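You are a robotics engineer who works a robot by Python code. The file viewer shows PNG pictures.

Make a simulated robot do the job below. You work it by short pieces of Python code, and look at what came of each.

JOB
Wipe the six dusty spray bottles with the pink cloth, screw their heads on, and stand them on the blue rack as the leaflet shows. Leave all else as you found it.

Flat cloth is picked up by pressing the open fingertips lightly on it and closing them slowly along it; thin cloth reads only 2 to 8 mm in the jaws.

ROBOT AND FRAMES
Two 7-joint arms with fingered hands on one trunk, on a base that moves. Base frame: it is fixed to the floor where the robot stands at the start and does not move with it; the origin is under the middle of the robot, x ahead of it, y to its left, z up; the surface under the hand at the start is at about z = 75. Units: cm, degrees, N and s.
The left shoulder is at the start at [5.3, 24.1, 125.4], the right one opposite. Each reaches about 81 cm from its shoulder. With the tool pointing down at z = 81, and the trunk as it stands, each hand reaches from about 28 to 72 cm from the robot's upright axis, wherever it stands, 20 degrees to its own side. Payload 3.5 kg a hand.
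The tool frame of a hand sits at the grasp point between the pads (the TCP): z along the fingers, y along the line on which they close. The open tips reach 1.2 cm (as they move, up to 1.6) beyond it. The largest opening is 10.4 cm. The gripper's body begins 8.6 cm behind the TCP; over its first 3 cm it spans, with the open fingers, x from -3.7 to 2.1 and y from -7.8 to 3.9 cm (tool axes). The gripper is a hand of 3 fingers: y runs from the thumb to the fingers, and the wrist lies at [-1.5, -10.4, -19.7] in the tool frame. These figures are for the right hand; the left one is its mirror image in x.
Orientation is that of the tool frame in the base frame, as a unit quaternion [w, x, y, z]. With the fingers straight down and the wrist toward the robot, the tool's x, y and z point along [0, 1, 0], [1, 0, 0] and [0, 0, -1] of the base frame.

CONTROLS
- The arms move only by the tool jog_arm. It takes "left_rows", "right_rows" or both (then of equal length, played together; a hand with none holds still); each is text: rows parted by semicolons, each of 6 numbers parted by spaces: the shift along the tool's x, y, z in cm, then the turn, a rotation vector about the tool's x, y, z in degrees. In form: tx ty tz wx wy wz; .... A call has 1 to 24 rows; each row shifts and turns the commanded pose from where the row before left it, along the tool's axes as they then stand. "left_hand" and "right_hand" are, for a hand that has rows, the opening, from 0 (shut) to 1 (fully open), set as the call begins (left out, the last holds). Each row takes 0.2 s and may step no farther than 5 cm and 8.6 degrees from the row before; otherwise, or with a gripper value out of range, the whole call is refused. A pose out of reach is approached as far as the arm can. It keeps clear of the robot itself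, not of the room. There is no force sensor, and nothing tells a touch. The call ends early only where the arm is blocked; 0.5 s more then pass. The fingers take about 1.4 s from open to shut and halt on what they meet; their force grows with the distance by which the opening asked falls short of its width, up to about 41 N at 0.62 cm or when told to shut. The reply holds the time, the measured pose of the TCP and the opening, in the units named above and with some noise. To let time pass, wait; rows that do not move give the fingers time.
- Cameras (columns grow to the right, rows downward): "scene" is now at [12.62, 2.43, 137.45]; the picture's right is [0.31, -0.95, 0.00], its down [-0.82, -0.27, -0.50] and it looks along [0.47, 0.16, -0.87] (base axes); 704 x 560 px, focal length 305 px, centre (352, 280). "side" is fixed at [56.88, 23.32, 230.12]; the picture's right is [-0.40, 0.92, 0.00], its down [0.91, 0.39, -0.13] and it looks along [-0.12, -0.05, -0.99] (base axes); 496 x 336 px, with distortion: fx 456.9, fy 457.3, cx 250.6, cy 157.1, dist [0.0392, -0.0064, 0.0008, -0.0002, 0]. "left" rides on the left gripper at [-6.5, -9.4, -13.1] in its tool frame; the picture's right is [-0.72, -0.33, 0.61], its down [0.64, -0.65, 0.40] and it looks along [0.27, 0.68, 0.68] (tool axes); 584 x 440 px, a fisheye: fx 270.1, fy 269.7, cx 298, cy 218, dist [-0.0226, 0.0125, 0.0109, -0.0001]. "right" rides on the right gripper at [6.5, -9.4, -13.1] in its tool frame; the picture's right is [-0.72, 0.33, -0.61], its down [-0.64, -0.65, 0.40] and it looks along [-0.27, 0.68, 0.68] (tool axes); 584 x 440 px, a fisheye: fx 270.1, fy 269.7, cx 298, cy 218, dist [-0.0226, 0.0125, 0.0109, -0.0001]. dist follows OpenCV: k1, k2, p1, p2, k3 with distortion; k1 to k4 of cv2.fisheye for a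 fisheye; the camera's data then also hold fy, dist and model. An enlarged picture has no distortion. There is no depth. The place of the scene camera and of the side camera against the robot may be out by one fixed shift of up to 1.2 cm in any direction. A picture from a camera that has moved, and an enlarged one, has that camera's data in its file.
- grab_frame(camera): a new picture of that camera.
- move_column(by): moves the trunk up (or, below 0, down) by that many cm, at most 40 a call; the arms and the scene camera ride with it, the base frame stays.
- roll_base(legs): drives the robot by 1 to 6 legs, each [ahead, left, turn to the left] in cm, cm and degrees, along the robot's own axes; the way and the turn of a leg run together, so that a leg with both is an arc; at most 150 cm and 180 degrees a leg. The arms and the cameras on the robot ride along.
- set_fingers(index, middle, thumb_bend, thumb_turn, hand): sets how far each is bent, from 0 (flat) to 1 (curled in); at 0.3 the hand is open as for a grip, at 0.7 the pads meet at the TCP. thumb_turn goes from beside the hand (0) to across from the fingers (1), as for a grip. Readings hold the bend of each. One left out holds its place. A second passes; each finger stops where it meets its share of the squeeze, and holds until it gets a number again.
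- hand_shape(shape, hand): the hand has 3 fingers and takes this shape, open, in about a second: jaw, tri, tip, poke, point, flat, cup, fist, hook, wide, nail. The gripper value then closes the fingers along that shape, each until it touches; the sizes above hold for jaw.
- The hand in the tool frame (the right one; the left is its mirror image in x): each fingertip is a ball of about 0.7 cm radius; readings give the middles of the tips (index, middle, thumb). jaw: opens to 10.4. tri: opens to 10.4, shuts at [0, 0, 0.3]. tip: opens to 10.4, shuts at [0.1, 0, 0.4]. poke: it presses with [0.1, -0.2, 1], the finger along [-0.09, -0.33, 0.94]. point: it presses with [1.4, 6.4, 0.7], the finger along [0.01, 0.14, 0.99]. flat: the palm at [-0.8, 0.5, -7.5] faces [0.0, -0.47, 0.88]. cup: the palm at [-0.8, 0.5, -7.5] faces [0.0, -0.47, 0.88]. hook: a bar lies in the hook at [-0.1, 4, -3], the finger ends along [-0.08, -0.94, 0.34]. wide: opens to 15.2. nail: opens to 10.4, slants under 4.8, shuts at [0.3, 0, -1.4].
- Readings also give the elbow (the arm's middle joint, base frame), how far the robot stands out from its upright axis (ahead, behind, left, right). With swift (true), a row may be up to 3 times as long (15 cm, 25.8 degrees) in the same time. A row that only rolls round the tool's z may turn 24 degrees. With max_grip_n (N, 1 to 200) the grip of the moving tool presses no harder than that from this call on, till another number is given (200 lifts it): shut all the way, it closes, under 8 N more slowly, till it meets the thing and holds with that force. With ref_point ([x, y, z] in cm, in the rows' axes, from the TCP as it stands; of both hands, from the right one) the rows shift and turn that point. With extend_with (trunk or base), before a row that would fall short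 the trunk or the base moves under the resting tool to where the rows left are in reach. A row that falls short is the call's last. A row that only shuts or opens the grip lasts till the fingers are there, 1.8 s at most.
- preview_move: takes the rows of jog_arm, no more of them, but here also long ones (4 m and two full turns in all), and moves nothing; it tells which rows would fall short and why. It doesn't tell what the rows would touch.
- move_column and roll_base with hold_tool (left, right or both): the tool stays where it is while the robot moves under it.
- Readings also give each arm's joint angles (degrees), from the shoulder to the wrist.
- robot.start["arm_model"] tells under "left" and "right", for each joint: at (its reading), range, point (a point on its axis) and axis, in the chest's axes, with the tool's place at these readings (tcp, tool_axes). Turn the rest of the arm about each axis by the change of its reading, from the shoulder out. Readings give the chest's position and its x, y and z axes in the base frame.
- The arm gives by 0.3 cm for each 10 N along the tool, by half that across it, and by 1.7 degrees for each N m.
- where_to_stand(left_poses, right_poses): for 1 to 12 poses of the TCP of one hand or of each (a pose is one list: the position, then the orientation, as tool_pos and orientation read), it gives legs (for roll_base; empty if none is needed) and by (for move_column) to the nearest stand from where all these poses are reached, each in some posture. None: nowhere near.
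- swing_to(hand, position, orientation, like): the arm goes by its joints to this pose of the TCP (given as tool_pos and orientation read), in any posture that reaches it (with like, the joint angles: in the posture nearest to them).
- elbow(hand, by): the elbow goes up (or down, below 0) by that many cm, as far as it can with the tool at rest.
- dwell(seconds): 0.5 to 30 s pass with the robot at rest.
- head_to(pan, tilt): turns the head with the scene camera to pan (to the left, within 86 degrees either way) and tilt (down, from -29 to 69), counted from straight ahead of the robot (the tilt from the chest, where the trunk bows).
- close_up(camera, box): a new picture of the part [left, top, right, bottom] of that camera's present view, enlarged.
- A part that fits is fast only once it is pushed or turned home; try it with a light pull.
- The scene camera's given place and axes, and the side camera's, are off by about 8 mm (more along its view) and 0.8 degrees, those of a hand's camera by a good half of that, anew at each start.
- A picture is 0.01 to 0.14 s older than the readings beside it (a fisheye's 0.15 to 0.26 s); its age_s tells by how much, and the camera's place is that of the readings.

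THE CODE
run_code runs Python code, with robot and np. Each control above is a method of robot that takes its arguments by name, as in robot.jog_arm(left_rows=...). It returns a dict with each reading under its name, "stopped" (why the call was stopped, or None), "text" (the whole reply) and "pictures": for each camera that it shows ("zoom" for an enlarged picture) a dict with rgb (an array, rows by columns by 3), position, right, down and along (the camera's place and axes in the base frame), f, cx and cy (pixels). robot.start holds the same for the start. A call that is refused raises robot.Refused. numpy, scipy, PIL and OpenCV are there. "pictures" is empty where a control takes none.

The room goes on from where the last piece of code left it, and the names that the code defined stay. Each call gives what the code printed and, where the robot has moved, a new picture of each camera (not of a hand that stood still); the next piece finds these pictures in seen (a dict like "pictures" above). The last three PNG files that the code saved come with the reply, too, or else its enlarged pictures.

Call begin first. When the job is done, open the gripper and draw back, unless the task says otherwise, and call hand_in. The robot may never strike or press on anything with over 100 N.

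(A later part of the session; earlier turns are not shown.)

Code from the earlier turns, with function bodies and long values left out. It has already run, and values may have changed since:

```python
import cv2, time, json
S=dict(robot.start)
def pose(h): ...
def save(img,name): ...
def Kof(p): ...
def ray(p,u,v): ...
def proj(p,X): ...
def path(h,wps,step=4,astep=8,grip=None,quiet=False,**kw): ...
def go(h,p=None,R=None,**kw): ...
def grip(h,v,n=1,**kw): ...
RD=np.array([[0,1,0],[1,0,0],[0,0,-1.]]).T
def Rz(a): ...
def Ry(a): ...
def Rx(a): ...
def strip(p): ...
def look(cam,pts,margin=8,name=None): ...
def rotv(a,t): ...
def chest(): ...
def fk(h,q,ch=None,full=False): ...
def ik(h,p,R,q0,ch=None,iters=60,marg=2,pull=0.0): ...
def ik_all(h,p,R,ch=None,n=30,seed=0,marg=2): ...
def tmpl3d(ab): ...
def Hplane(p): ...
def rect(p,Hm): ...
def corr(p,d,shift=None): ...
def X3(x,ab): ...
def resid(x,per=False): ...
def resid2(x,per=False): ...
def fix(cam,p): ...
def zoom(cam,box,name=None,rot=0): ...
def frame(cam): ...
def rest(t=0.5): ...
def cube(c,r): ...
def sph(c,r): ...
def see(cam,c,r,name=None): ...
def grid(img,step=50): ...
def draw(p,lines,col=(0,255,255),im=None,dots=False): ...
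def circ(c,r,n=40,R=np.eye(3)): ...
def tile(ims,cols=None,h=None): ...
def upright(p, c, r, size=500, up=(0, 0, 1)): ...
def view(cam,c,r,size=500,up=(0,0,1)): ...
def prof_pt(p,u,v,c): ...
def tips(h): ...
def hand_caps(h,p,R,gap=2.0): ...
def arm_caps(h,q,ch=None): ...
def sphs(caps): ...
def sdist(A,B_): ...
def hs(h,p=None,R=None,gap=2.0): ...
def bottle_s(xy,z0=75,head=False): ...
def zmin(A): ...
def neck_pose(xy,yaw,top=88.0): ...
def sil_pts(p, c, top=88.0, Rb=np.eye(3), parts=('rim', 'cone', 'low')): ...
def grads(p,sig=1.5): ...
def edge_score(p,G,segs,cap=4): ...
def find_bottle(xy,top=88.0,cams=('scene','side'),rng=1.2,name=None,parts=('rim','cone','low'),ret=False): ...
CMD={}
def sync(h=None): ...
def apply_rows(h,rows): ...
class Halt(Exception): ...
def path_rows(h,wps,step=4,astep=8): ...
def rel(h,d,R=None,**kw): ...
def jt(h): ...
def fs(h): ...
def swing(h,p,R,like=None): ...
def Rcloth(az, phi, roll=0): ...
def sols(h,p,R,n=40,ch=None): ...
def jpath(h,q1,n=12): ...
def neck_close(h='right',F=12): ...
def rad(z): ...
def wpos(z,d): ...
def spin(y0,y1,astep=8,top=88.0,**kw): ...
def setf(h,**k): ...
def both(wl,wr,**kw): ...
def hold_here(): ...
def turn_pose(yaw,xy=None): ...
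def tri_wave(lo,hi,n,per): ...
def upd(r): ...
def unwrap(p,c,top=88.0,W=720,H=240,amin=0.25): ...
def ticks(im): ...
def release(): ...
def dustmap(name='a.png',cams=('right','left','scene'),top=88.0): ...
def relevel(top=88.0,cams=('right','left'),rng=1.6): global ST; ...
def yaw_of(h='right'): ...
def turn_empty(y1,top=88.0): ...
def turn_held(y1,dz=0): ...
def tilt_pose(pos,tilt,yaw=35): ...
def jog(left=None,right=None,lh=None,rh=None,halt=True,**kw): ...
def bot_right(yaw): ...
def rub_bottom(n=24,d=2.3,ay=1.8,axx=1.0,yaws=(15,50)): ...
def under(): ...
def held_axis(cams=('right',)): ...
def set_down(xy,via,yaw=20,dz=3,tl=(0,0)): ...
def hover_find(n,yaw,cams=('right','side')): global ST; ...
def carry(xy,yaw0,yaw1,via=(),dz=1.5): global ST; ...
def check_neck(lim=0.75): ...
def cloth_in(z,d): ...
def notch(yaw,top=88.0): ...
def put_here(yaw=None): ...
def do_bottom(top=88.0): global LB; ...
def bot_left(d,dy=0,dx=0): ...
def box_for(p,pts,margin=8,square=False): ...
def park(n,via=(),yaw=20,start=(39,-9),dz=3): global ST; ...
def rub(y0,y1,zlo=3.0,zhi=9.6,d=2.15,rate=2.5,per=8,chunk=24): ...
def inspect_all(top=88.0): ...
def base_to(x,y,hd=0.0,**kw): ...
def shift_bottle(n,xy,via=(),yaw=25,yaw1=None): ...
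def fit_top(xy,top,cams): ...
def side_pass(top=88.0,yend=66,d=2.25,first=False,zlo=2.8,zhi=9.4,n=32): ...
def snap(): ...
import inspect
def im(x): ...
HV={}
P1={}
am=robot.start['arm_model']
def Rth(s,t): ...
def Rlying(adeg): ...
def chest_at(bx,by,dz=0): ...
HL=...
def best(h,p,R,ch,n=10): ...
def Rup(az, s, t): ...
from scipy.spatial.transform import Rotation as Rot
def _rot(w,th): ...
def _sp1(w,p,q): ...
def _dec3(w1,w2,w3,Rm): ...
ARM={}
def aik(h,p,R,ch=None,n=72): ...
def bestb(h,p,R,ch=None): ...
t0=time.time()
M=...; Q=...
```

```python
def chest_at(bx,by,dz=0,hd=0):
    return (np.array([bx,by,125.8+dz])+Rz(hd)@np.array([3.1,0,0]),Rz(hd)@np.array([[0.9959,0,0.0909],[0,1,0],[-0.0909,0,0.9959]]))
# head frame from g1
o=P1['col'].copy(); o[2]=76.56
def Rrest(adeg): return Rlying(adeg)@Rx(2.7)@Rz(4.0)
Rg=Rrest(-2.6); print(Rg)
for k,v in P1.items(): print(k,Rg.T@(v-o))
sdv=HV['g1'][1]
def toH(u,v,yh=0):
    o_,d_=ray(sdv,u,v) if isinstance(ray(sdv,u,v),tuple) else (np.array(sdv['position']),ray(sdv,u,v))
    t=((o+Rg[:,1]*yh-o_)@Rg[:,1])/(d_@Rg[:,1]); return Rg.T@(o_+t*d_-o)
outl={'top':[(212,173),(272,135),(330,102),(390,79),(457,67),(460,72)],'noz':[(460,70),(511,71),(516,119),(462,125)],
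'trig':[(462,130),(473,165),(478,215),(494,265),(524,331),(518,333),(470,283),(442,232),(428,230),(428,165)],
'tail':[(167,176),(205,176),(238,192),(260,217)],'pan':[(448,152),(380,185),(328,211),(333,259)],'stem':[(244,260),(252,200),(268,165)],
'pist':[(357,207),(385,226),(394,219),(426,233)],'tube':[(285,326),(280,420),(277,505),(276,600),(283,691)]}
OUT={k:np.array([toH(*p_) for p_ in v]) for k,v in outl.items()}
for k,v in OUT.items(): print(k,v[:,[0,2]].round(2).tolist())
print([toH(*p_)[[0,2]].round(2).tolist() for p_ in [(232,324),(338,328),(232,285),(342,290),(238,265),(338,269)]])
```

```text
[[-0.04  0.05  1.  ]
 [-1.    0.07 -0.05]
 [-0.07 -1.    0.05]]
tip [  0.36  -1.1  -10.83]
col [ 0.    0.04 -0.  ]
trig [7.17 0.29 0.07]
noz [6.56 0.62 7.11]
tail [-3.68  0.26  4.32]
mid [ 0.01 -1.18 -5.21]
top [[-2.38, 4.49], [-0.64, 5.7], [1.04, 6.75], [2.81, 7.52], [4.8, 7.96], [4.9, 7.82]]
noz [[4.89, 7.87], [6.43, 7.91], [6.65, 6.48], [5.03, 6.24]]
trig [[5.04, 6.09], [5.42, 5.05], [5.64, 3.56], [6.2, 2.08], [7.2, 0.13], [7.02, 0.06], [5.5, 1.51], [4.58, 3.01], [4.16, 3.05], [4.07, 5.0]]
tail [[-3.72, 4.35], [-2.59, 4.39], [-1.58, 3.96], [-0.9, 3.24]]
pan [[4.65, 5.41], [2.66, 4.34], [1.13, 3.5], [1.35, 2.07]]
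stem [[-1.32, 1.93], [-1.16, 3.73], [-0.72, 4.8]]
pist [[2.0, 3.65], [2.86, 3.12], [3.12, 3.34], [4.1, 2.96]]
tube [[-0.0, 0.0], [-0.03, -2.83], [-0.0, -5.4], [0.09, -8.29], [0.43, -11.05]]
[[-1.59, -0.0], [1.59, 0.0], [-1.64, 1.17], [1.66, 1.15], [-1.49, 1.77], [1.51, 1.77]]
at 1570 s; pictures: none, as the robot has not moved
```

```python
def Rrest(adeg): return Rlying(adeg)@Rx(-2.7)@Rz(4.0)
Rg=Rrest(-2.6)
for k,v in P1.items(): print(k,Rg.T@(v-o))
OUT={k:np.array([toH(*p_) for p_ in v]) for k,v in outl.items()}
print(OUT['tube'])
TUBE=np.array([[0,0,0],[0,0,-5.3],[0.08,0,-8.1],[0.40,0,-10.87]])
COLP=np.array([(1.58,0.03),(1.65,0.6),(1.64,1.2),(1.52,1.8)]); STEMP=np.array([(1.33,2.0),(1.22,3.1)])
def dens(L,ds=0.25):
    L=np.array(L,float); d=np.r_[0,np.cumsum(np.linalg.norm(np.diff(L,axis=0),axis=1))]; s=np.linspace(0,d[-1],max(2,int(d[-1]/ds)+1))
    return np.column_stack([np.interp(s,d,L[:,i]) for i in range(3)])
def head_lines(p,R,cp,parts=('tube','col','stem','rim','trig','tail','noz','top'),tube0=0.0):
    c=R.T@(np.array(cp)-p); L=[]; sd_=np.array([-c[1],c[0],0]); sd_/=np.linalg.norm(sd_)
    if 'tube' in parts:
        T_=dens(TUBE); T_=T_[T_[:,2]<=-tube0]
        L+=[T_+0.2*sd_,T_-0.2*sd_, np.array([TUBE[-1]-0.2*sd_,TUBE[-1]+0.2*sd_])]
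    for nm,PR in (('col',COLP),('stem',STEMP)):
        if nm in parts:
            for sg in (1,-1): L.append(np.array([sg*r_*sd_+[0,0,z_] for r_,z_ in PR]))
    if 'rim' in parts:
        a0=np.arctan2(c[1],c[0]); aa=a0+np.radians(np.linspace(-85,85,15))
        L.append(np.column_stack([1.58*np.cos(aa),1.58*np.sin(aa),0*aa]))
    sy=np.sign(c[1])
    for nm,hw in (('trig',0.35),('tail',0.7),('top',0.8)):
        if nm in parts:
            q=OUT[nm].copy(); q[:,1]=sy*hw; L.append(q)
    if 'noz' in parts:
        a=np.array([5.0,0,7.05]); b=np.array([6.52,0,7.18]); u=np.cross(b-a,c-a); u/=np.linalg.norm(u)
        L+=[np.array([a+0.78*u,b+0.72*u]),np.array([a-0.78*u,b-0.72*u])]
    return [l@R.T+p for l in L]
from scipy.ndimage import map_coordinates as mapc
from scipy.optimize import minimize, least_squares
def gradimg(pic,sig):
    key='_g%.1f'%sig
    if key not in pic:
        f=cv2.GaussianBlur(cv2.cvtColor(pic['rgb'],cv2.COLOR_RGB2LAB).astype(np.float32)*np.array([0.6,1.5,1.5],np.float32),(0,0),sig)
        pic[key]=(cv2.Sobel(f,cv2.CV_32F,1,0)/8*sig,cv2.Sobel(f,cv2.CV_32F,0,1)/8*sig)
    return pic[key]
def lscore(pic,L,sig,cap=12):
    gx,gy=gradimg(pic,sig); U=[];N=[]
    for l in L:
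        uv=np.array(proj(pic,dens(l))).reshape(-1,2); t=np.gradient(uv,axis=0); t/=np.linalg.norm(t,axis=1)[:,None]+1e-9
        U.append(uv);N.append(np.column_stack([-t[:,1],t[:,0]]))
    U=np.vstack(U).astype(np.float32);N=np.vstack(N)
    a=cv2.remap(gx,U[None,:,0],U[None,:,1],cv2.INTER_LINEAR,borderValue=0)[0]; b=cv2.remap(gy,U[None,:,0],U[None,:,1],cv2.INTER_LINEAR,borderValue=0)[0]
    g=np.linalg.norm(a*N[:,:1]+b*N[:,1:],axis=1); return np.mean(np.tanh(g/cap))
print(proj(sdv,np.array([[50,23,76.5],[51,23,76.5]])))
def fit_lying(pics,xy,ad,rng=2.0):
    f=lambda v,sig:-sum(lscore(pc_,head_lines(np.array([v[0],v[1],76.56]),Rrest(v[2]*10),pc_['position']),sig) for pc_ in pics)
    c=[(f((xy[0]+dx,xy[1]+dy,(ad+da)/10),4.0),xy[0]+dx,xy[1]+dy,(ad+da)/10) for dx in np.arange(-rng,rng+.01,0.4) for dy in np.arange(-rng,rng+.01,0.4) for da in (-3,0,3)]
    v=np.array(min(c)[1:])
    for sig in (4.0,2.0):
        r_=minimize(f,v,args=(sig,),method='Nelder-Mead',options=dict(initial_simplex=v+np.vstack([np.zeros(3),np.eye(3)*0.15]),xatol=0.01,fatol=1e-4)); v=r_.x
    return v[:2],v[2]*10,-r_.fun
t0=time.time(); ims=[]
for k in HL:
    xy,ad,sc_=fit_lying([HV[k][1]],*HL[k]); HL[k]=(xy,ad); print(k,xy,round(ad,1),round(sc_,2))
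    for pic in HV[k]:
        ims.append(draw(pic,head_lines(np.array([*xy,76.56]),Rrest(ad),pic['position'])))
save(tile(ims,4,450),'a.png'); print(time.time()-t0)
```

```text
tip [  0.43  -0.08 -10.89]
col [0.   0.04 0.  ]
trig [7.17 0.28 0.14]
noz [ 6.51 -0.05  7.18]
tail [-3.71 -0.14  4.3 ]
mid [ 0.04 -0.68 -5.29]
[[ -0.    -0.     0.  ]
 [ -0.03   0.    -2.82]
 [ -0.01   0.    -5.37]
 [  0.09  -0.    -8.21]
 [  0.42   0.   -10.93]]
[[299.91 333.48]
 [299.88 300.12]]
g1 [50.23 23.49] -2.5 0.7
b [43.53 35.65] 177.5 0.77
g2 [42.75 53.68] 177.4 0.76
y1 [47.66 67.98] -2.7 0.75
y2 [66.21 37.81] -92.6 0.75
y3 [67.07 62.24] -92.6 0.75
14.304802656173706
at 1570 s; pictures: a.png
```

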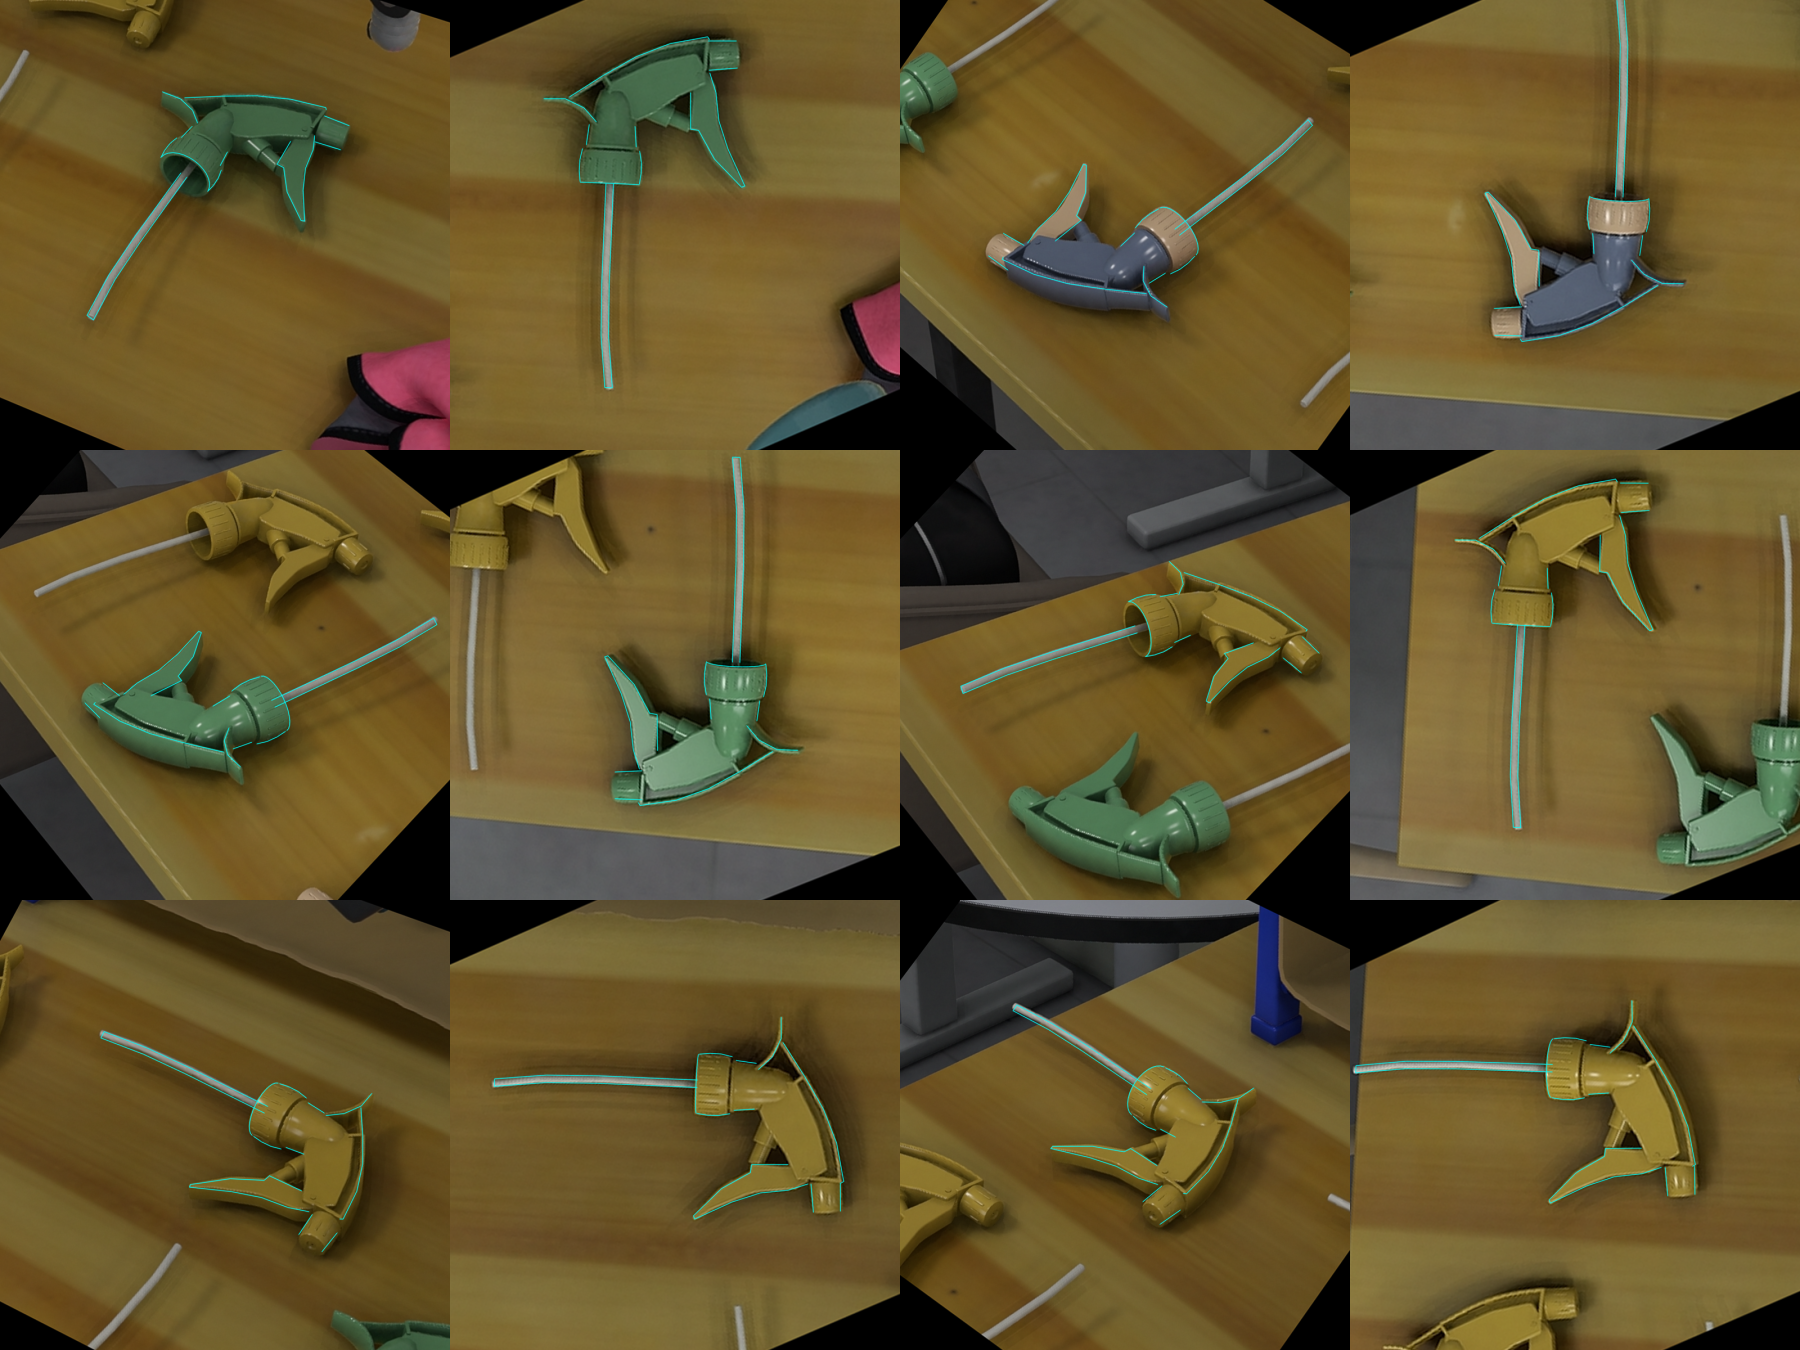

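```python
def pickq(h,p,R,q0=None,ch=None,sg=None,mw=35,ref=None):
    Q,M,E=aik(h,p,R,ch,n=120); q0=jt(h) if q0 is None else q0
    if sg is not None: k=np.sign(Q[:,5])==sg; Q,M,E=Q[k],M[k],E[k]
    if not len(Q): return None,None
    c=np.linalg.norm(Q-(q0 if ref is None else np.array(ref)),axis=1)+6*np.maximum(0,mw-M)
    i=np.argmin(c); return Q[i],M[i]
def sweep(h,q1,q0=None,n=12,held=None):
    q0=jt(h) if q0 is None else q0; o=[]
    for t in np.linspace(0,1,n+1):
        p_,R_=fk(h,q0+(q1-q0)*t,chest()); z=zmin(hs(h,p_,R_,5.0))
        if held is not None: z=min(z,(p_+held@R_.T)[:,2].min())
        o.append([*p_,z])
    return np.array(o)
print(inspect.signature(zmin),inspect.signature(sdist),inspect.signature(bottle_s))
q,m=pickq('right',(40,-22,108),Rcloth(50,20,90),sg=1); print(q,m); print(sweep('right',q).round(0))
q2,m=pickq('left',(45,18,104),Rz(-2.6)@RD,sg=-1); print(q2,m); print(sweep('left',q2).round(0))
```

```text
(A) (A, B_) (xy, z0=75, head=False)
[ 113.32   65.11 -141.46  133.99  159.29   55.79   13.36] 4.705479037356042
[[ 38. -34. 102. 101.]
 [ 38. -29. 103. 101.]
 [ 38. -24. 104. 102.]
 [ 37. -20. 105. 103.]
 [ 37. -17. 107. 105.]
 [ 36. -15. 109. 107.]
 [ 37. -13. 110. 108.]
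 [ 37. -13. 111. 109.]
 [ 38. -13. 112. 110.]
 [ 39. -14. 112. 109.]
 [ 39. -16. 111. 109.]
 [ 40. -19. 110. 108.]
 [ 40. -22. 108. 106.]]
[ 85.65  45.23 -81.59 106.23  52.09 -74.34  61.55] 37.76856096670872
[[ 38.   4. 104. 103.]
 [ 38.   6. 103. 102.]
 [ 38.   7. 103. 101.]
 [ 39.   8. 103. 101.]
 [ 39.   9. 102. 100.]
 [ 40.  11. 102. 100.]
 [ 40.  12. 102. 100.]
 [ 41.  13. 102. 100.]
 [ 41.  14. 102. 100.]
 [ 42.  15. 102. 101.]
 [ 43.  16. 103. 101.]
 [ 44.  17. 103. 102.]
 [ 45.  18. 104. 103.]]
at 1570 s; pictures: none, as the robot has not moved
```

```python
H0=1.35
def pick_pose(k,dz=0.0):
    xy,ad=HL[k]; Rh=Rrest(ad); p_=np.array([*xy,76.56])+Rh[:,2]*H0
    R_=Rlying(ad)@Rx(-2.7)@Rth(-1,0)
    return p_+np.array([0,0,dz]),R_
for k in HL:
    res=[]
    for bx in (-6,3):
        for by in (1,10,20,30,40):
            for hd in (-15,0,15):
                ch=chest_at(bx,by,-6,hd); a=bestb('left',*pick_pose(k),ch); b=bestb('left',*pick_pose(k,16),ch)
                for sg in (-1,1):
                    if a[sg] and b[sg]: res.append((min(a[sg][0],b[sg][0]),(bx,by,hd),a[sg][1],b[sg][1]))
    res.sort(reverse=True); print(k); [print('   ',r_) for r_ in res[:3]]; print('    at work stand',[r_ for r_ in res if r_[1]==(3,1,-15)])
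W=(52,-7); ch=chest_at(3,1,-6,-15)
for az in (-60,-75,-90,-105,-120,-135): print(az,bestb('left',(*W,89.5),Rup(az,-1,0),ch),bestb('left',(*W,101),Rup(az,-1,0),ch))
print(' left down',[(y,[None if v is None else v[0] for v in bestb('left',(*W,92),Rz(y)@RD,ch).values()]) for y in range(90,-211,-20)])
for az in (20,35,50):
  for ph in (10,20):
    print(az,ph,bestb('right',(*W,79),Rcloth(az,ph,90),ch),bestb('right',(W[0]-8,W[1]-6,92),Rcloth(az,ph,90),ch))
```

```text
g1
    (20, (3, 10, 0), [81, 1, -119, 61, -103, 91, -26], [110, 4, -126, 80, -80, 93, -24])
    (20, (3, 1, 0), [84, 16, -121, 73, -107, 87, -27], [110, 19, -126, 91, -89, 93, -27])
    (20, (-6, 1, 0), [70, 0, -88, 26, 45, -88, 120], [102, 10, -122, 58, 87, -94, 132])
    at work stand [(15, (3, 1, -15), [84, 39, -121, 92, -110, 88, -15], [111, 45, -126, 108, -95, 99, -17]), (10, (3, 1, -15), [67, 43, -95, 92, 55, -102, 157], [107, 47, -119, 108, 82, -103, 161])]
b
    (52, (-6, 20, 0), [59, 36, -76, 73, 100, -54, -72], [81, 45, -83, 91, 108, -61, -56])
    (51, (-6, 10, 0), [66, 46, -87, 67, -60, 55, 89], [87, 56, -92, 86, -58, 63, 105])
    (50, (-6, 20, 0), [63, 37, -82, 73, -74, 51, 106], [86, 46, -91, 91, -66, 57, 121])
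    at work stand [(33, (3, 1, -15), [-4, 85, -33, 93, -46, 43, 71], [55, 105, -73, 110, -46, 57, 87]), (33, (3, 1, -15), [-21, 58, 11, 93, 98, -70, -93], [70, 104, -84, 110, 128, -60, -89])]
g2
    (52, (-6, 30, 0), [65, 46, -86, 72, -64, 53, 93], [86, 55, -90, 89, -61, 62, 110])
    (50, (-6, 40, 0), [62, 36, -81, 76, 101, -50, -69], [80, 44, -82, 93, 105, -60, -52])
    (49, (-6, 30, 0), [57, 45, -72, 72, 106, -59, -83], [80, 55, -82, 89, 114, -65, -67])
    at work stand [(38, (3, 1, -15), [40, 82, -89, 48, -20, 72, 36], [13, 107, -56, 71, -17, 76, 44]), (27, (3, 1, -15), [-6, 74, -15, 48, 129, -79, -133], [77, 102, -93, 71, 136, -85, -119])]
y1
    (46, (3, 1, -15), [39, 78, -74, 57, 58, -53, 102], [21, 100, -44, 77, 66, -66, 96])
    (45, (3, 1, -15), [51, 79, -90, 57, -118, 51, -75], [21, 100, -44, 77, -113, 66, -83])
    (41, (3, 10, -15), [49, 81, -85, 79, 50, -64, 121], [8, 105, -33, 96, 66, -72, 114])
    at work stand [(46, (3, 1, -15), [39, 78, -74, 57, 58, -53, 102], [21, 100, -44, 77, 66, -66, 96]), (45, (3, 1, -15), [51, 79, -90, 57, -118, 51, -75], [21, 100, -44, 77, -113, 66, -83])]
y2
    (55, (3, 10, 0), [68, 32, -89, 59, 46, -38, 45], [83, 41, -84, 79, 55, -57, 42])
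    (52, (3, 1, -15), [51, 64, -73, 73, 49, -31, 41], [43, 71, -38, 91, 56, -59, 28])
    (50, (3, 1, 0), [51, 32, -46, 52, 43, -43, 10], [83, 49, -85, 74, 64, -51, 28])
    at work stand [(52, (3, 1, -15), [51, 64, -73, 73, 49, -31, 41], [43, 71, -38, 91, 56, -59, 28]), (30, (3, 1, -15), [64, 65, -93, 73, -129, 27, -130], [92, 77, -100, 91, -115, 46, -141])]
y3
    (61, (3, 20, -15), [29, 56, -29, 63, 54, -39, 8], [69, 78, -73, 82, 70, -46, 22])
    (51, (3, 30, 0), [53, 29, -51, 53, 39, -44, 18], [81, 44, -81, 74, 59, -55, 33])
    (51, (3, 30, -15), [53, 59, -73, 75, 43, -36, 47], [64, 70, -64, 92, 55, -57, 39])
    at work stand []
-60 {-1: (23, [64, 24, -120, 101, -42, -89, -148]), 1: (42, [23, 27, -67, 101, 113, 56, 7])} {-1: (21, [0, 1, -27, 122, -38, -32, 121]), 1: (21, [22, 26, -55, 122, 132, 58, -21])}
-75 {-1: (31, [0, 8, -21, 101, 9, -2, 86]), 1: (42, [15, 29, -50, 101, 106, 27, 11])} {-1: (21, [1, 4, -17, 122, 10, -27, 83]), 1: (21, [32, 40, -61, 122, 139, 44, -9])}
-90 {-1: (47, [20, 33, -49, 96, -112, -10, -123]), 1: (47, [31, 39, -66, 96, 86, 22, 46])} {-1: (27, [6, 5, -9, 116, 53, -36, 48]), 1: (27, [41, 48, -67, 116, 135, 24, 6])}
-105 {-1: (45, [59, 41, -101, 86, -112, -34, -95]), 1: (57, [37, 39, -68, 86, 26, 21, 110])} {-1: (37, [18, 24, -20, 106, 86, -32, 36]), 1: (37, [42, 47, -61, 106, 26, 4, 118])}
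-120 {-1: (41, [25, 18, -22, 71, 118, -53, -6]), 1: (48, [59, 36, -94, 71, 26, 41, 123])} {-1: (50, [29, 27, -26, 92, 111, -44, 18]), 1: (46, [75, 47, -100, 92, 35, 29, 124])}
-135 {-1: (38, [39, 15, -29, 48, 123, -72, -13]), 1: (37, [67, 25, -109, 48, 24, 64, 134])} {-1: (44, [38, 21, -24, 75, 116, -66, 10]), 1: (32, [83, 37, -111, 75, 26, 50, 139])}
 left down [(90, [9, 10]), (70, [14, 14]), (50, [19, 19]), (30, [25, 25]), (10, [30, 30]), (-10, [37, 34]), (-30, [35, 32]), (-50, [37, 37]), (-70, [43, 17]), (-90, [52, 23]), (-110, [50, 46]), (-130, [42, 43]), (-150, [31, 32]), (-170, [18, 19]), (-190, [None, None]), (-210, [None, None])]
20 10 {-1: (19, [51, -3, -118, 66, -28, -89, -151]), 1: (24, [34, 1, -88, 66, 124, 76, 13])} {-1: (25, [-7, 3, -43, 116, -71, -48, 146]), 1: (27, [-1, 9, -49, 116, 111, 57, -29])}
20 20 {-1: (17, [61, -4, -125, 74, -9, -91, -154]), 1: (26, [37, 3, -88, 74, 137, 78, 0])} {-1: (22, [11, 15, -60, 121, -53, -76, 141]), 1: (22, [23, 20, -71, 121, 131, 87, -29])}
35 10 {-1: (23, [56, 4, -122, 73, -35, -78, -148]), 1: (33, [37, 10, -91, 73, 122, 62, 16])} {-1: (22, [-6, 12, -37, 121, -49, -34, 134]), 1: (22, [18, 30, -66, 121, 127, 59, -18])}
35 20 {-1: (20, [7, -2, -40, 81, -67, -30, 150]), 1: (34, [31, 11, -78, 81, 129, 56, -7])} {-1: (17, [30, 32, -75, 126, -37, -73, 153]), 1: (17, [40, 34, -86, 126, 144, 78, -19])}
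50 10 {-1: (26, [56, 13, -117, 75, -52, -59, -145]), 1: (40, [38, 17, -87, 75, 111, 43, 22])} {-1: (23, [3, 28, -41, 120, -32, -27, 136]), 1: (23, [35, 43, -80, 120, 131, 48, -4])}
50 20 {-1: (30, [14, 8, -46, 83, -47, -19, 141]), 1: (35, [25, 15, -64, 83, 128, 30, -17])} {-1: (17, [17, 36, -54, 126, -24, -45, 134]), 1: (16, [61, 42, -104, 126, 147, 63, -5])}
at 1570 s; pictures: none, as the robot has not moved
```

```python
go('right',(34,-28,106),quiet=True)
swing('left',(42,18,106),Rz(-2.6)@RD,like=pickq('left',(42,18,106),Rz(-2.6)@RD,sg=-1)[0].tolist())
print(jt('left'),jt('right'))
base_to(3,2,-15)
print(S['robot x, y, heading'],chest())
r=robot.move_column(by=-6); upd(r); sync('left'); sync('right')
print(r['stopped'],chest(),pose('left')[0],pose('right')[0],S['stands out'])
r=robot.head_to(pan=15,tilt=50); upd(r)
```

```text
swing left [ 84.8  47.7 -76.9 114.1  53.1 -80.7  63.6] err [-0.14 -0.06 -0.03] 0.3 None
[ 84.8  47.7 -76.9 114.1  53.1 -80.7  63.6] [ 68.5  75.1 -60.1 124.6  75.  -61.7  19.5]
base [3.28, 0.89, -15.0] None
[3.28, 0.89, -15.0] (array([  6.26,   0.12, 125.76]), array([[ 0.96,  0.26,  0.09],
       [-0.26,  0.97, -0.02],
       [-0.09, -0.  ,  1.  ]]))
None (array([  7.74,  -0.5 , 119.86]), array([[ 0.96,  0.26,  0.13],
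       [-0.26,  0.97, -0.03],
       [-0.13, -0.  ,  0.99]])) [ 57.9    5.66 100.03] [ 38.6  -37.08  99.89] [59.2, 24.0, 49.7, 59.8]
at 1578 s; pictures: scene, right, left, side
```

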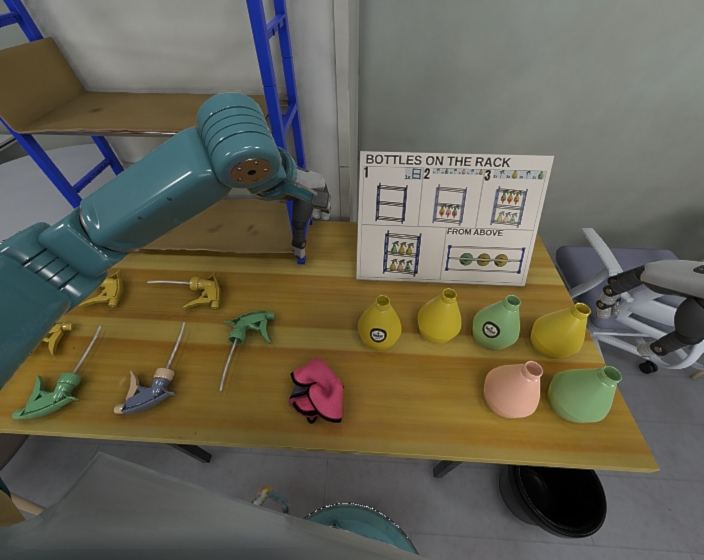

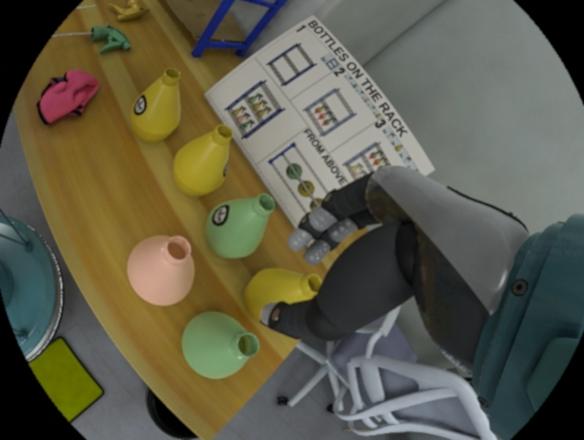

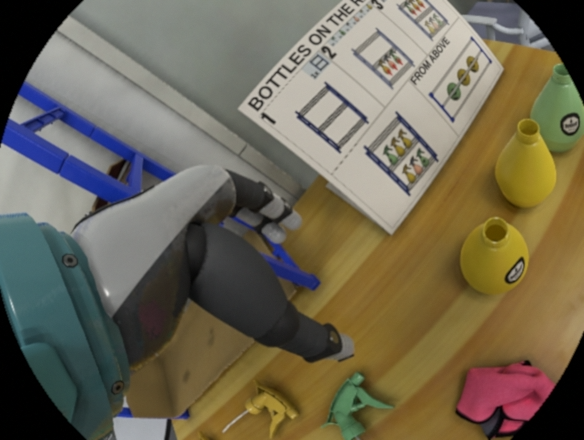

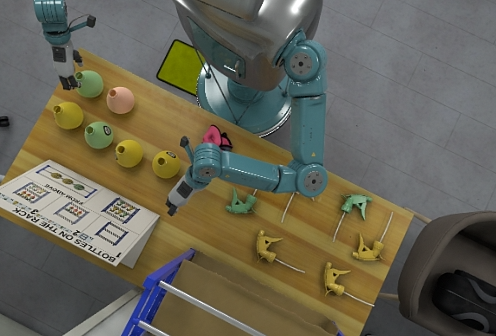

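```python
def chest_at(bx,by,dz=-6,hd=0):
    return (np.array([bx,by,125.8+dz])+Rz(hd)@np.array([4.6,-0.15,0]),Rz(hd)@Ry(7.6))
print(chest_at(3.28,0.89,-6,-15))
pp_,Rp_=pick_pose('y2')
grip('left',0.46,1,max_grip_n=20)
path('left',[((58,30,98),Rp_),(pp_+[0,0,8],Rp_)])
rest()
print(jt('left'),tips('left'),S['left_fingertips'])
def check_lying(k,cams=('left','scene','side'),show=True):
    xy,ad=HL[k]; c=np.array([*xy,76.56])+Rrest(ad)[:,2]*1.0+Rrest(ad)[:,0]*1.5
    pics=[view(cm,c,9,size=600,up=((1,0,0) if cm=='side' else (0,0,1))) for cm in cams]
    res={}
    for cm,pic in zip(cams,pics):
        res[cm]=fit_lying([pic],xy,ad,rng=0.4); print(cm,res[cm][0],round(res[cm][1],1),round(res[cm][2],2))
    if show: save(tile([draw(pic,head_lines(np.array([*xy,76.56]),Rrest(ad),pic['position'])) for pic in pics]),'a.png')
    return res
check_lying('y2')
```

```text
(array([  7.68,  -0.45, 119.8 ]), array([[ 0.96,  0.26,  0.13],
       [-0.26,  0.97, -0.03],
       [-0.13,  0.  ,  0.99]]))
left at [66.42 36.51 84.67] err [0.28 0.05 0.17] ang 0.2 gap 4.77
[ 38.7  71.8 -44.   89.4  51.4 -47.3  34.7] [[69.5  35.78 84.22]
 [69.54 37.51 84.35]
 [63.23 36.66 84.39]] [[-0.6, 3.11, 0.42], [1.13, 3.07, 0.38], [0.0, -3.19, 0.3]]
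left [66.21 37.75] -92.7 0.57
scene [66.29 37.81] -92.8 0.65
side [66.23 37.78] -92.8 0.47
at 1584 s; pictures: scene, left, side, a.png
```

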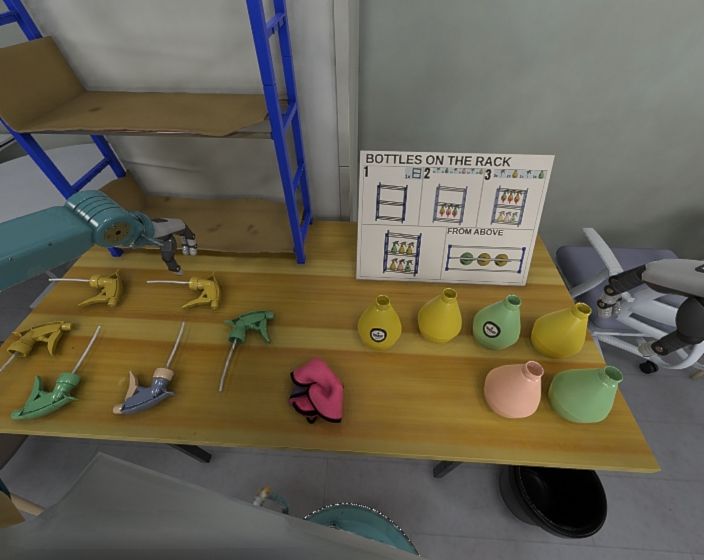

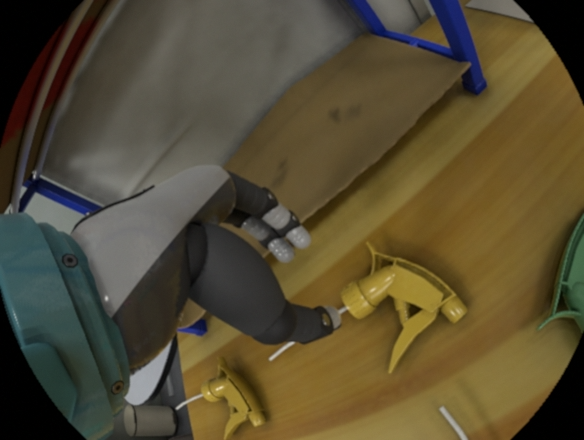

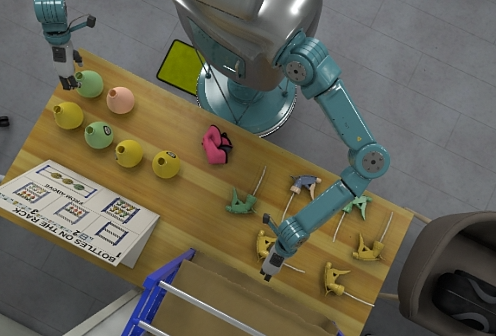

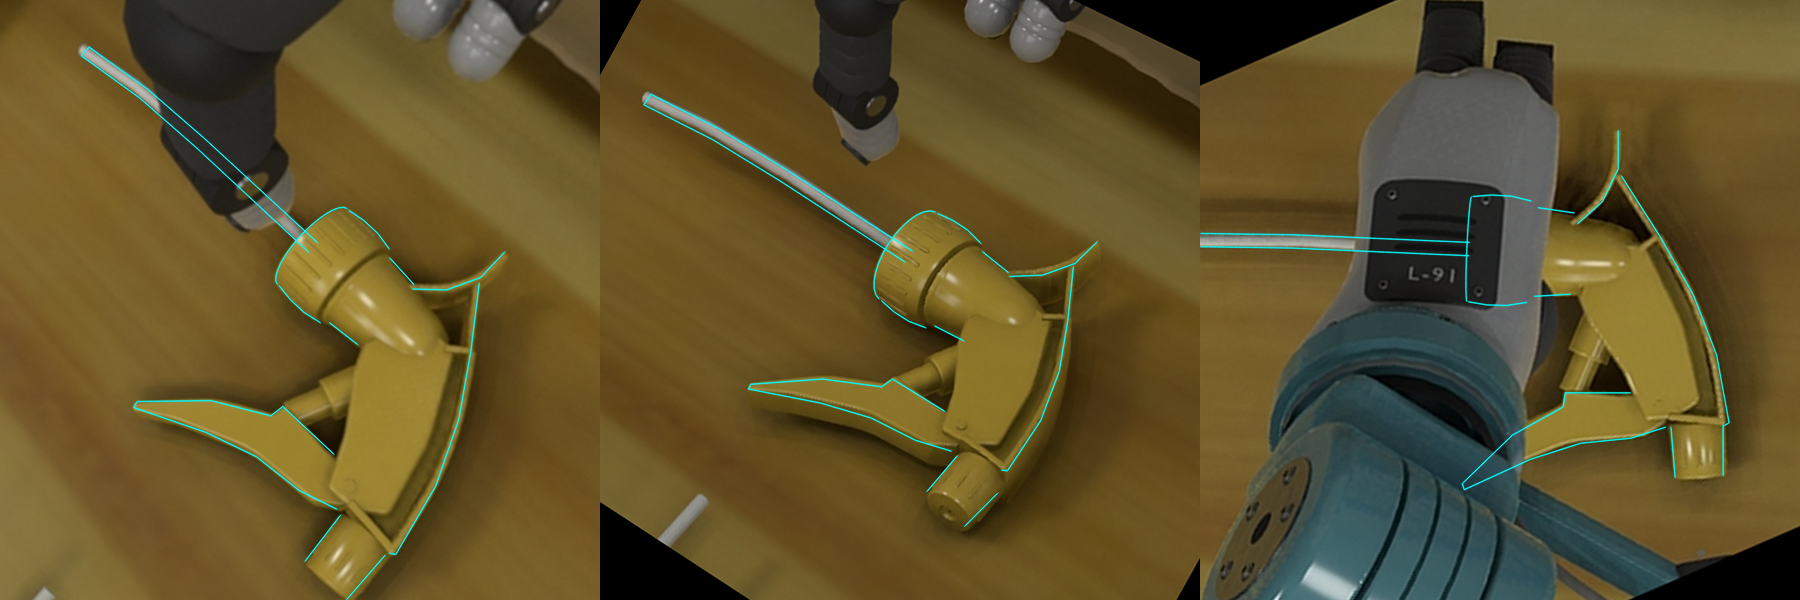

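```python
def resync(h,n=4):
    P_=[];Rs=[]
    for i in range(n):
        rest(0.5); a,b=pose(h); P_.append(a);Rs.append(b)
    CMD[h]=(np.mean(P_,0),Rot.from_matrix(np.array(Rs)).mean().as_matrix()); return CMD[h]
print(CMD['left'])
print(resync('left'))
go('left',pp_+[0,0,2.5],Rp_,step=3)
go('left',pp_+[0,0,0.28],Rp_,step=1)
rest()
a=view('left',pp_,6,size=600); b=view('scene',pp_,6,size=600)
grip('left',0.0,2,max_grip_n=15); rest()
print(S['left_finger_gap'],S['left_fingertips'],S['left_bend'])
c=view('left',pp_,6,size=600)
save(tile([a['rgb'],b['rgb'],c['rgb']]),'a.png')
```

```text
(array([66.14, 36.46, 84.5 ]), array([[ 0.05,  1.  ,  0.  ],
       [ 1.  , -0.05,  0.05],
       [ 0.05,  0.  , -1.  ]]))
(array([66.42, 36.5 , 84.69]), array([[ 0.05,  1.  ,  0.  ],
       [ 1.  , -0.05,  0.05],
       [ 0.05, -0.  , -1.  ]]))
left at [65.87 36.46 78.83] err [-0.27  0.   -0.17] ang 0.2 gap 4.77
left at [65.89 36.49 76.62] err [-0.25  0.03 -0.16] ang 0.2 gap 4.77
2.51 [[-0.59, 1.63, 0.31], [1.28, 1.94, 0.3], [-0.1, -2.09, 0.29]] [0.63, 0.61, 0.59, 1.0]
at 1590 s; pictures: scene, left, side, a.png
```

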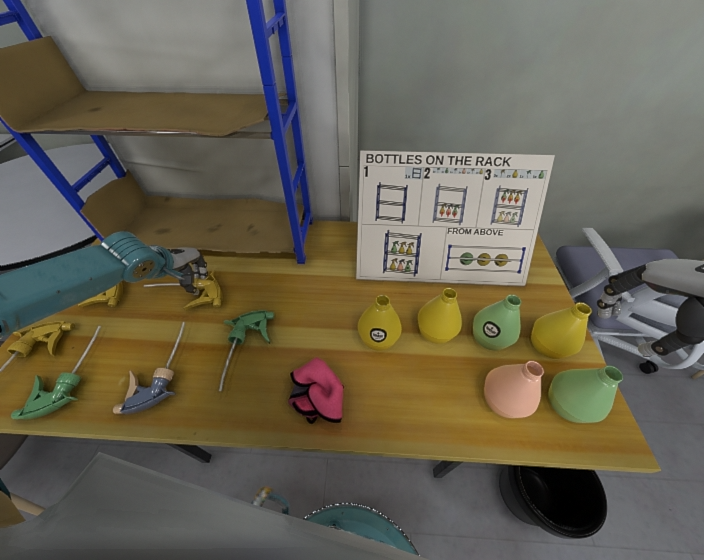

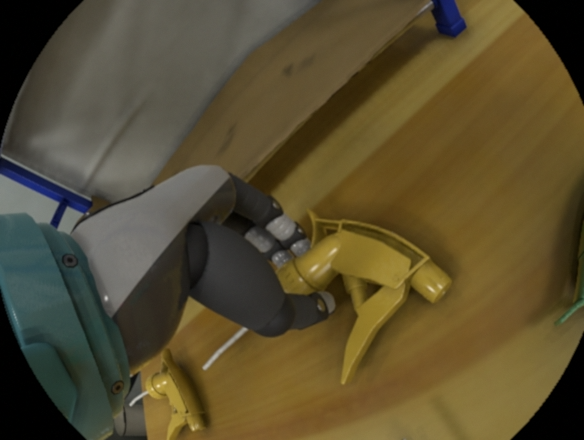

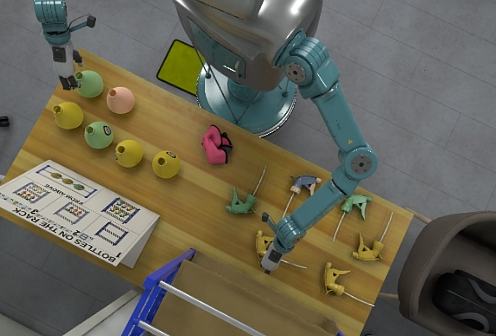

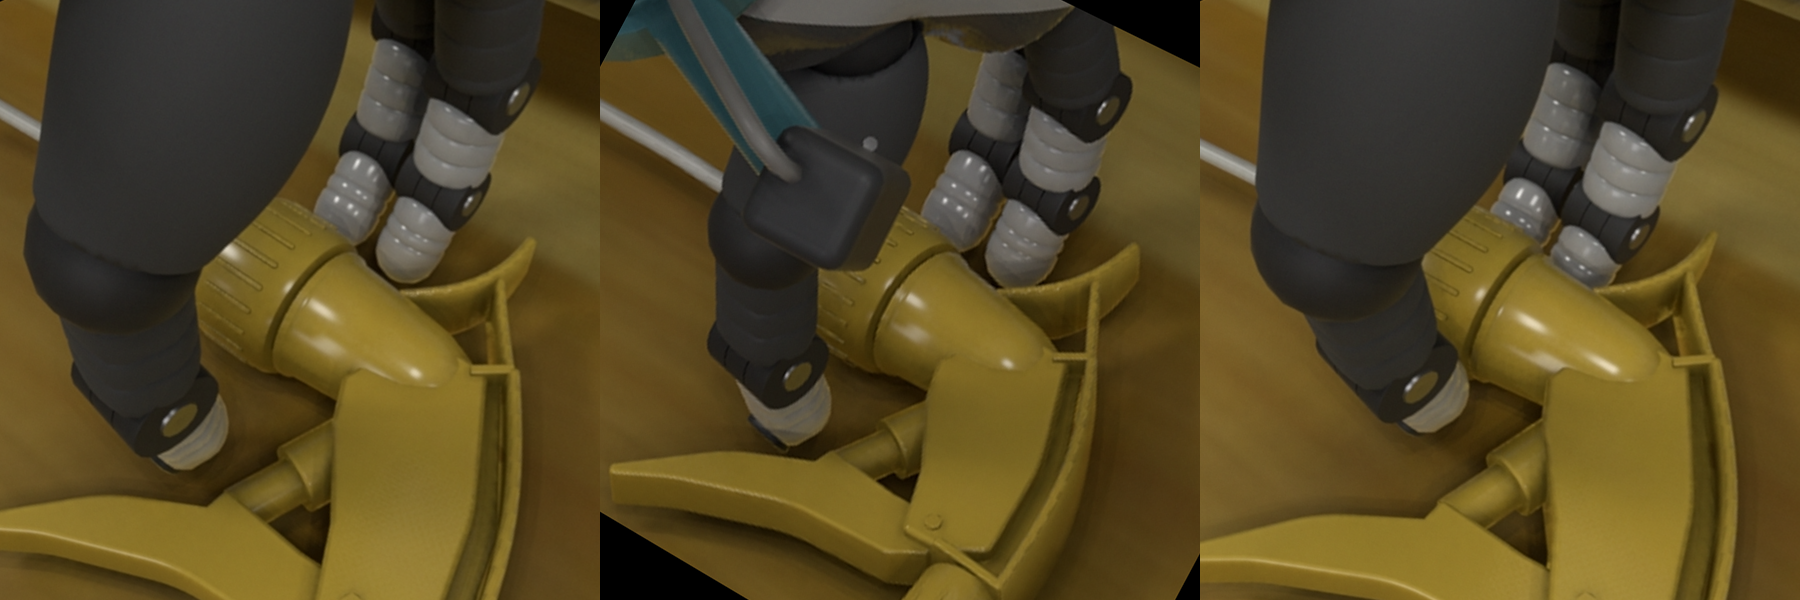

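```python
CMD['left']=(np.array([65.88,36.48,76.62]),Rp_)
go('left',(65.5,36.5,80),step=1); go('left',(60,34,90),step=3); rest()
print(S['left_finger_gap'],S['left_fingertips'])
def fit6(pics,p0,R0,sigs=(6.0,3.0,1.5),parts=None,piv=np.array([0,0,1.0]),step=0.25,prior=0.002):
    def PR(v):
        R_=R0@Rot.from_rotvec(v[3:]/6.0).as_matrix(); return p0+R0@(piv+v[:3])-R_@piv,R_
    def f(v,sig):
        p_,R_=PR(v)
        return -np.mean([lscore(pc_,head_lines(p_,R_,pc_['position'],**({} if parts is None else dict(parts=parts))),sig) for pc_ in pics])+prior*(v@v)
    v=np.zeros(6)
    for sig in sigs:
        r_=minimize(f,v,args=(sig,),method='Nelder-Mead',options=dict(initial_simplex=v+np.vstack([np.zeros(6),np.eye(6)*step*sig/6]),xatol=0.01,fatol=2e-4,maxfev=500)); v=r_.x
    return (*PR(v),-r_.fun)
INH={}
def inhand_nom(): 
    R_=Rth(-1,0).T; return -R_@np.array([0,0,H0])+np.array([0,0,0.2]),R_
def head_now():
    p_,R_=pose('left'); return p_+R_@INH['p'],R_@INH['R']
def measure_head(cams=('left','scene','side'),sigs=(10.0,6.0,3.0,1.5),show=True,r=10.5,cz=-1.5):
    p0,R0=head_now(); c=p0+R0@np.array([1.5,0,cz])
    pics=[view(cm,c,r,size=600,up=((1,0,0) if cm=='side' else (0,0,1))) for cm in cams]
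    p1,R1,sc_=fit6(pics,p0,R0,sigs); p_,R_=pose('left')
    INH['p']=R_.T@(p1-p_); INH['R']=R_.T@R1
    print('in hand',INH['p'],'rot from nominal',np.degrees(Rot.from_matrix(inhand_nom()[1].T@INH['R']).as_rotvec()),'moved',p1-p0,'score',round(sc_,2))
    if show: save(tile([draw(pic,head_lines(p1,R1,pic['position'])) for pic in pics]),'a.png')
    return pics
INH['p'],INH['R']=inhand_nom()
t0=time.time(); pics=measure_head(); print(time.time()-t0)
```

```text
left at [65.53 36.42 79.99] err [ 0.03 -0.08 -0.01] ang 0.1 gap 2.38
left at [60.27 33.9  89.97] err [ 0.27 -0.1  -0.03] ang 0.2 gap 2.37
2.37 [[-0.62, 1.71, 0.42], [1.12, 1.87, 0.32], [0.02, -2.09, 0.28]]
in hand [ 1.53 -0.34  0.04] rot from nominal [-0.58 -4.76  0.6 ] moved [-0.33  0.19  0.17] score 0.34
13.447792530059814
at 1593 s; pictures: scene, left, side, a.png
```

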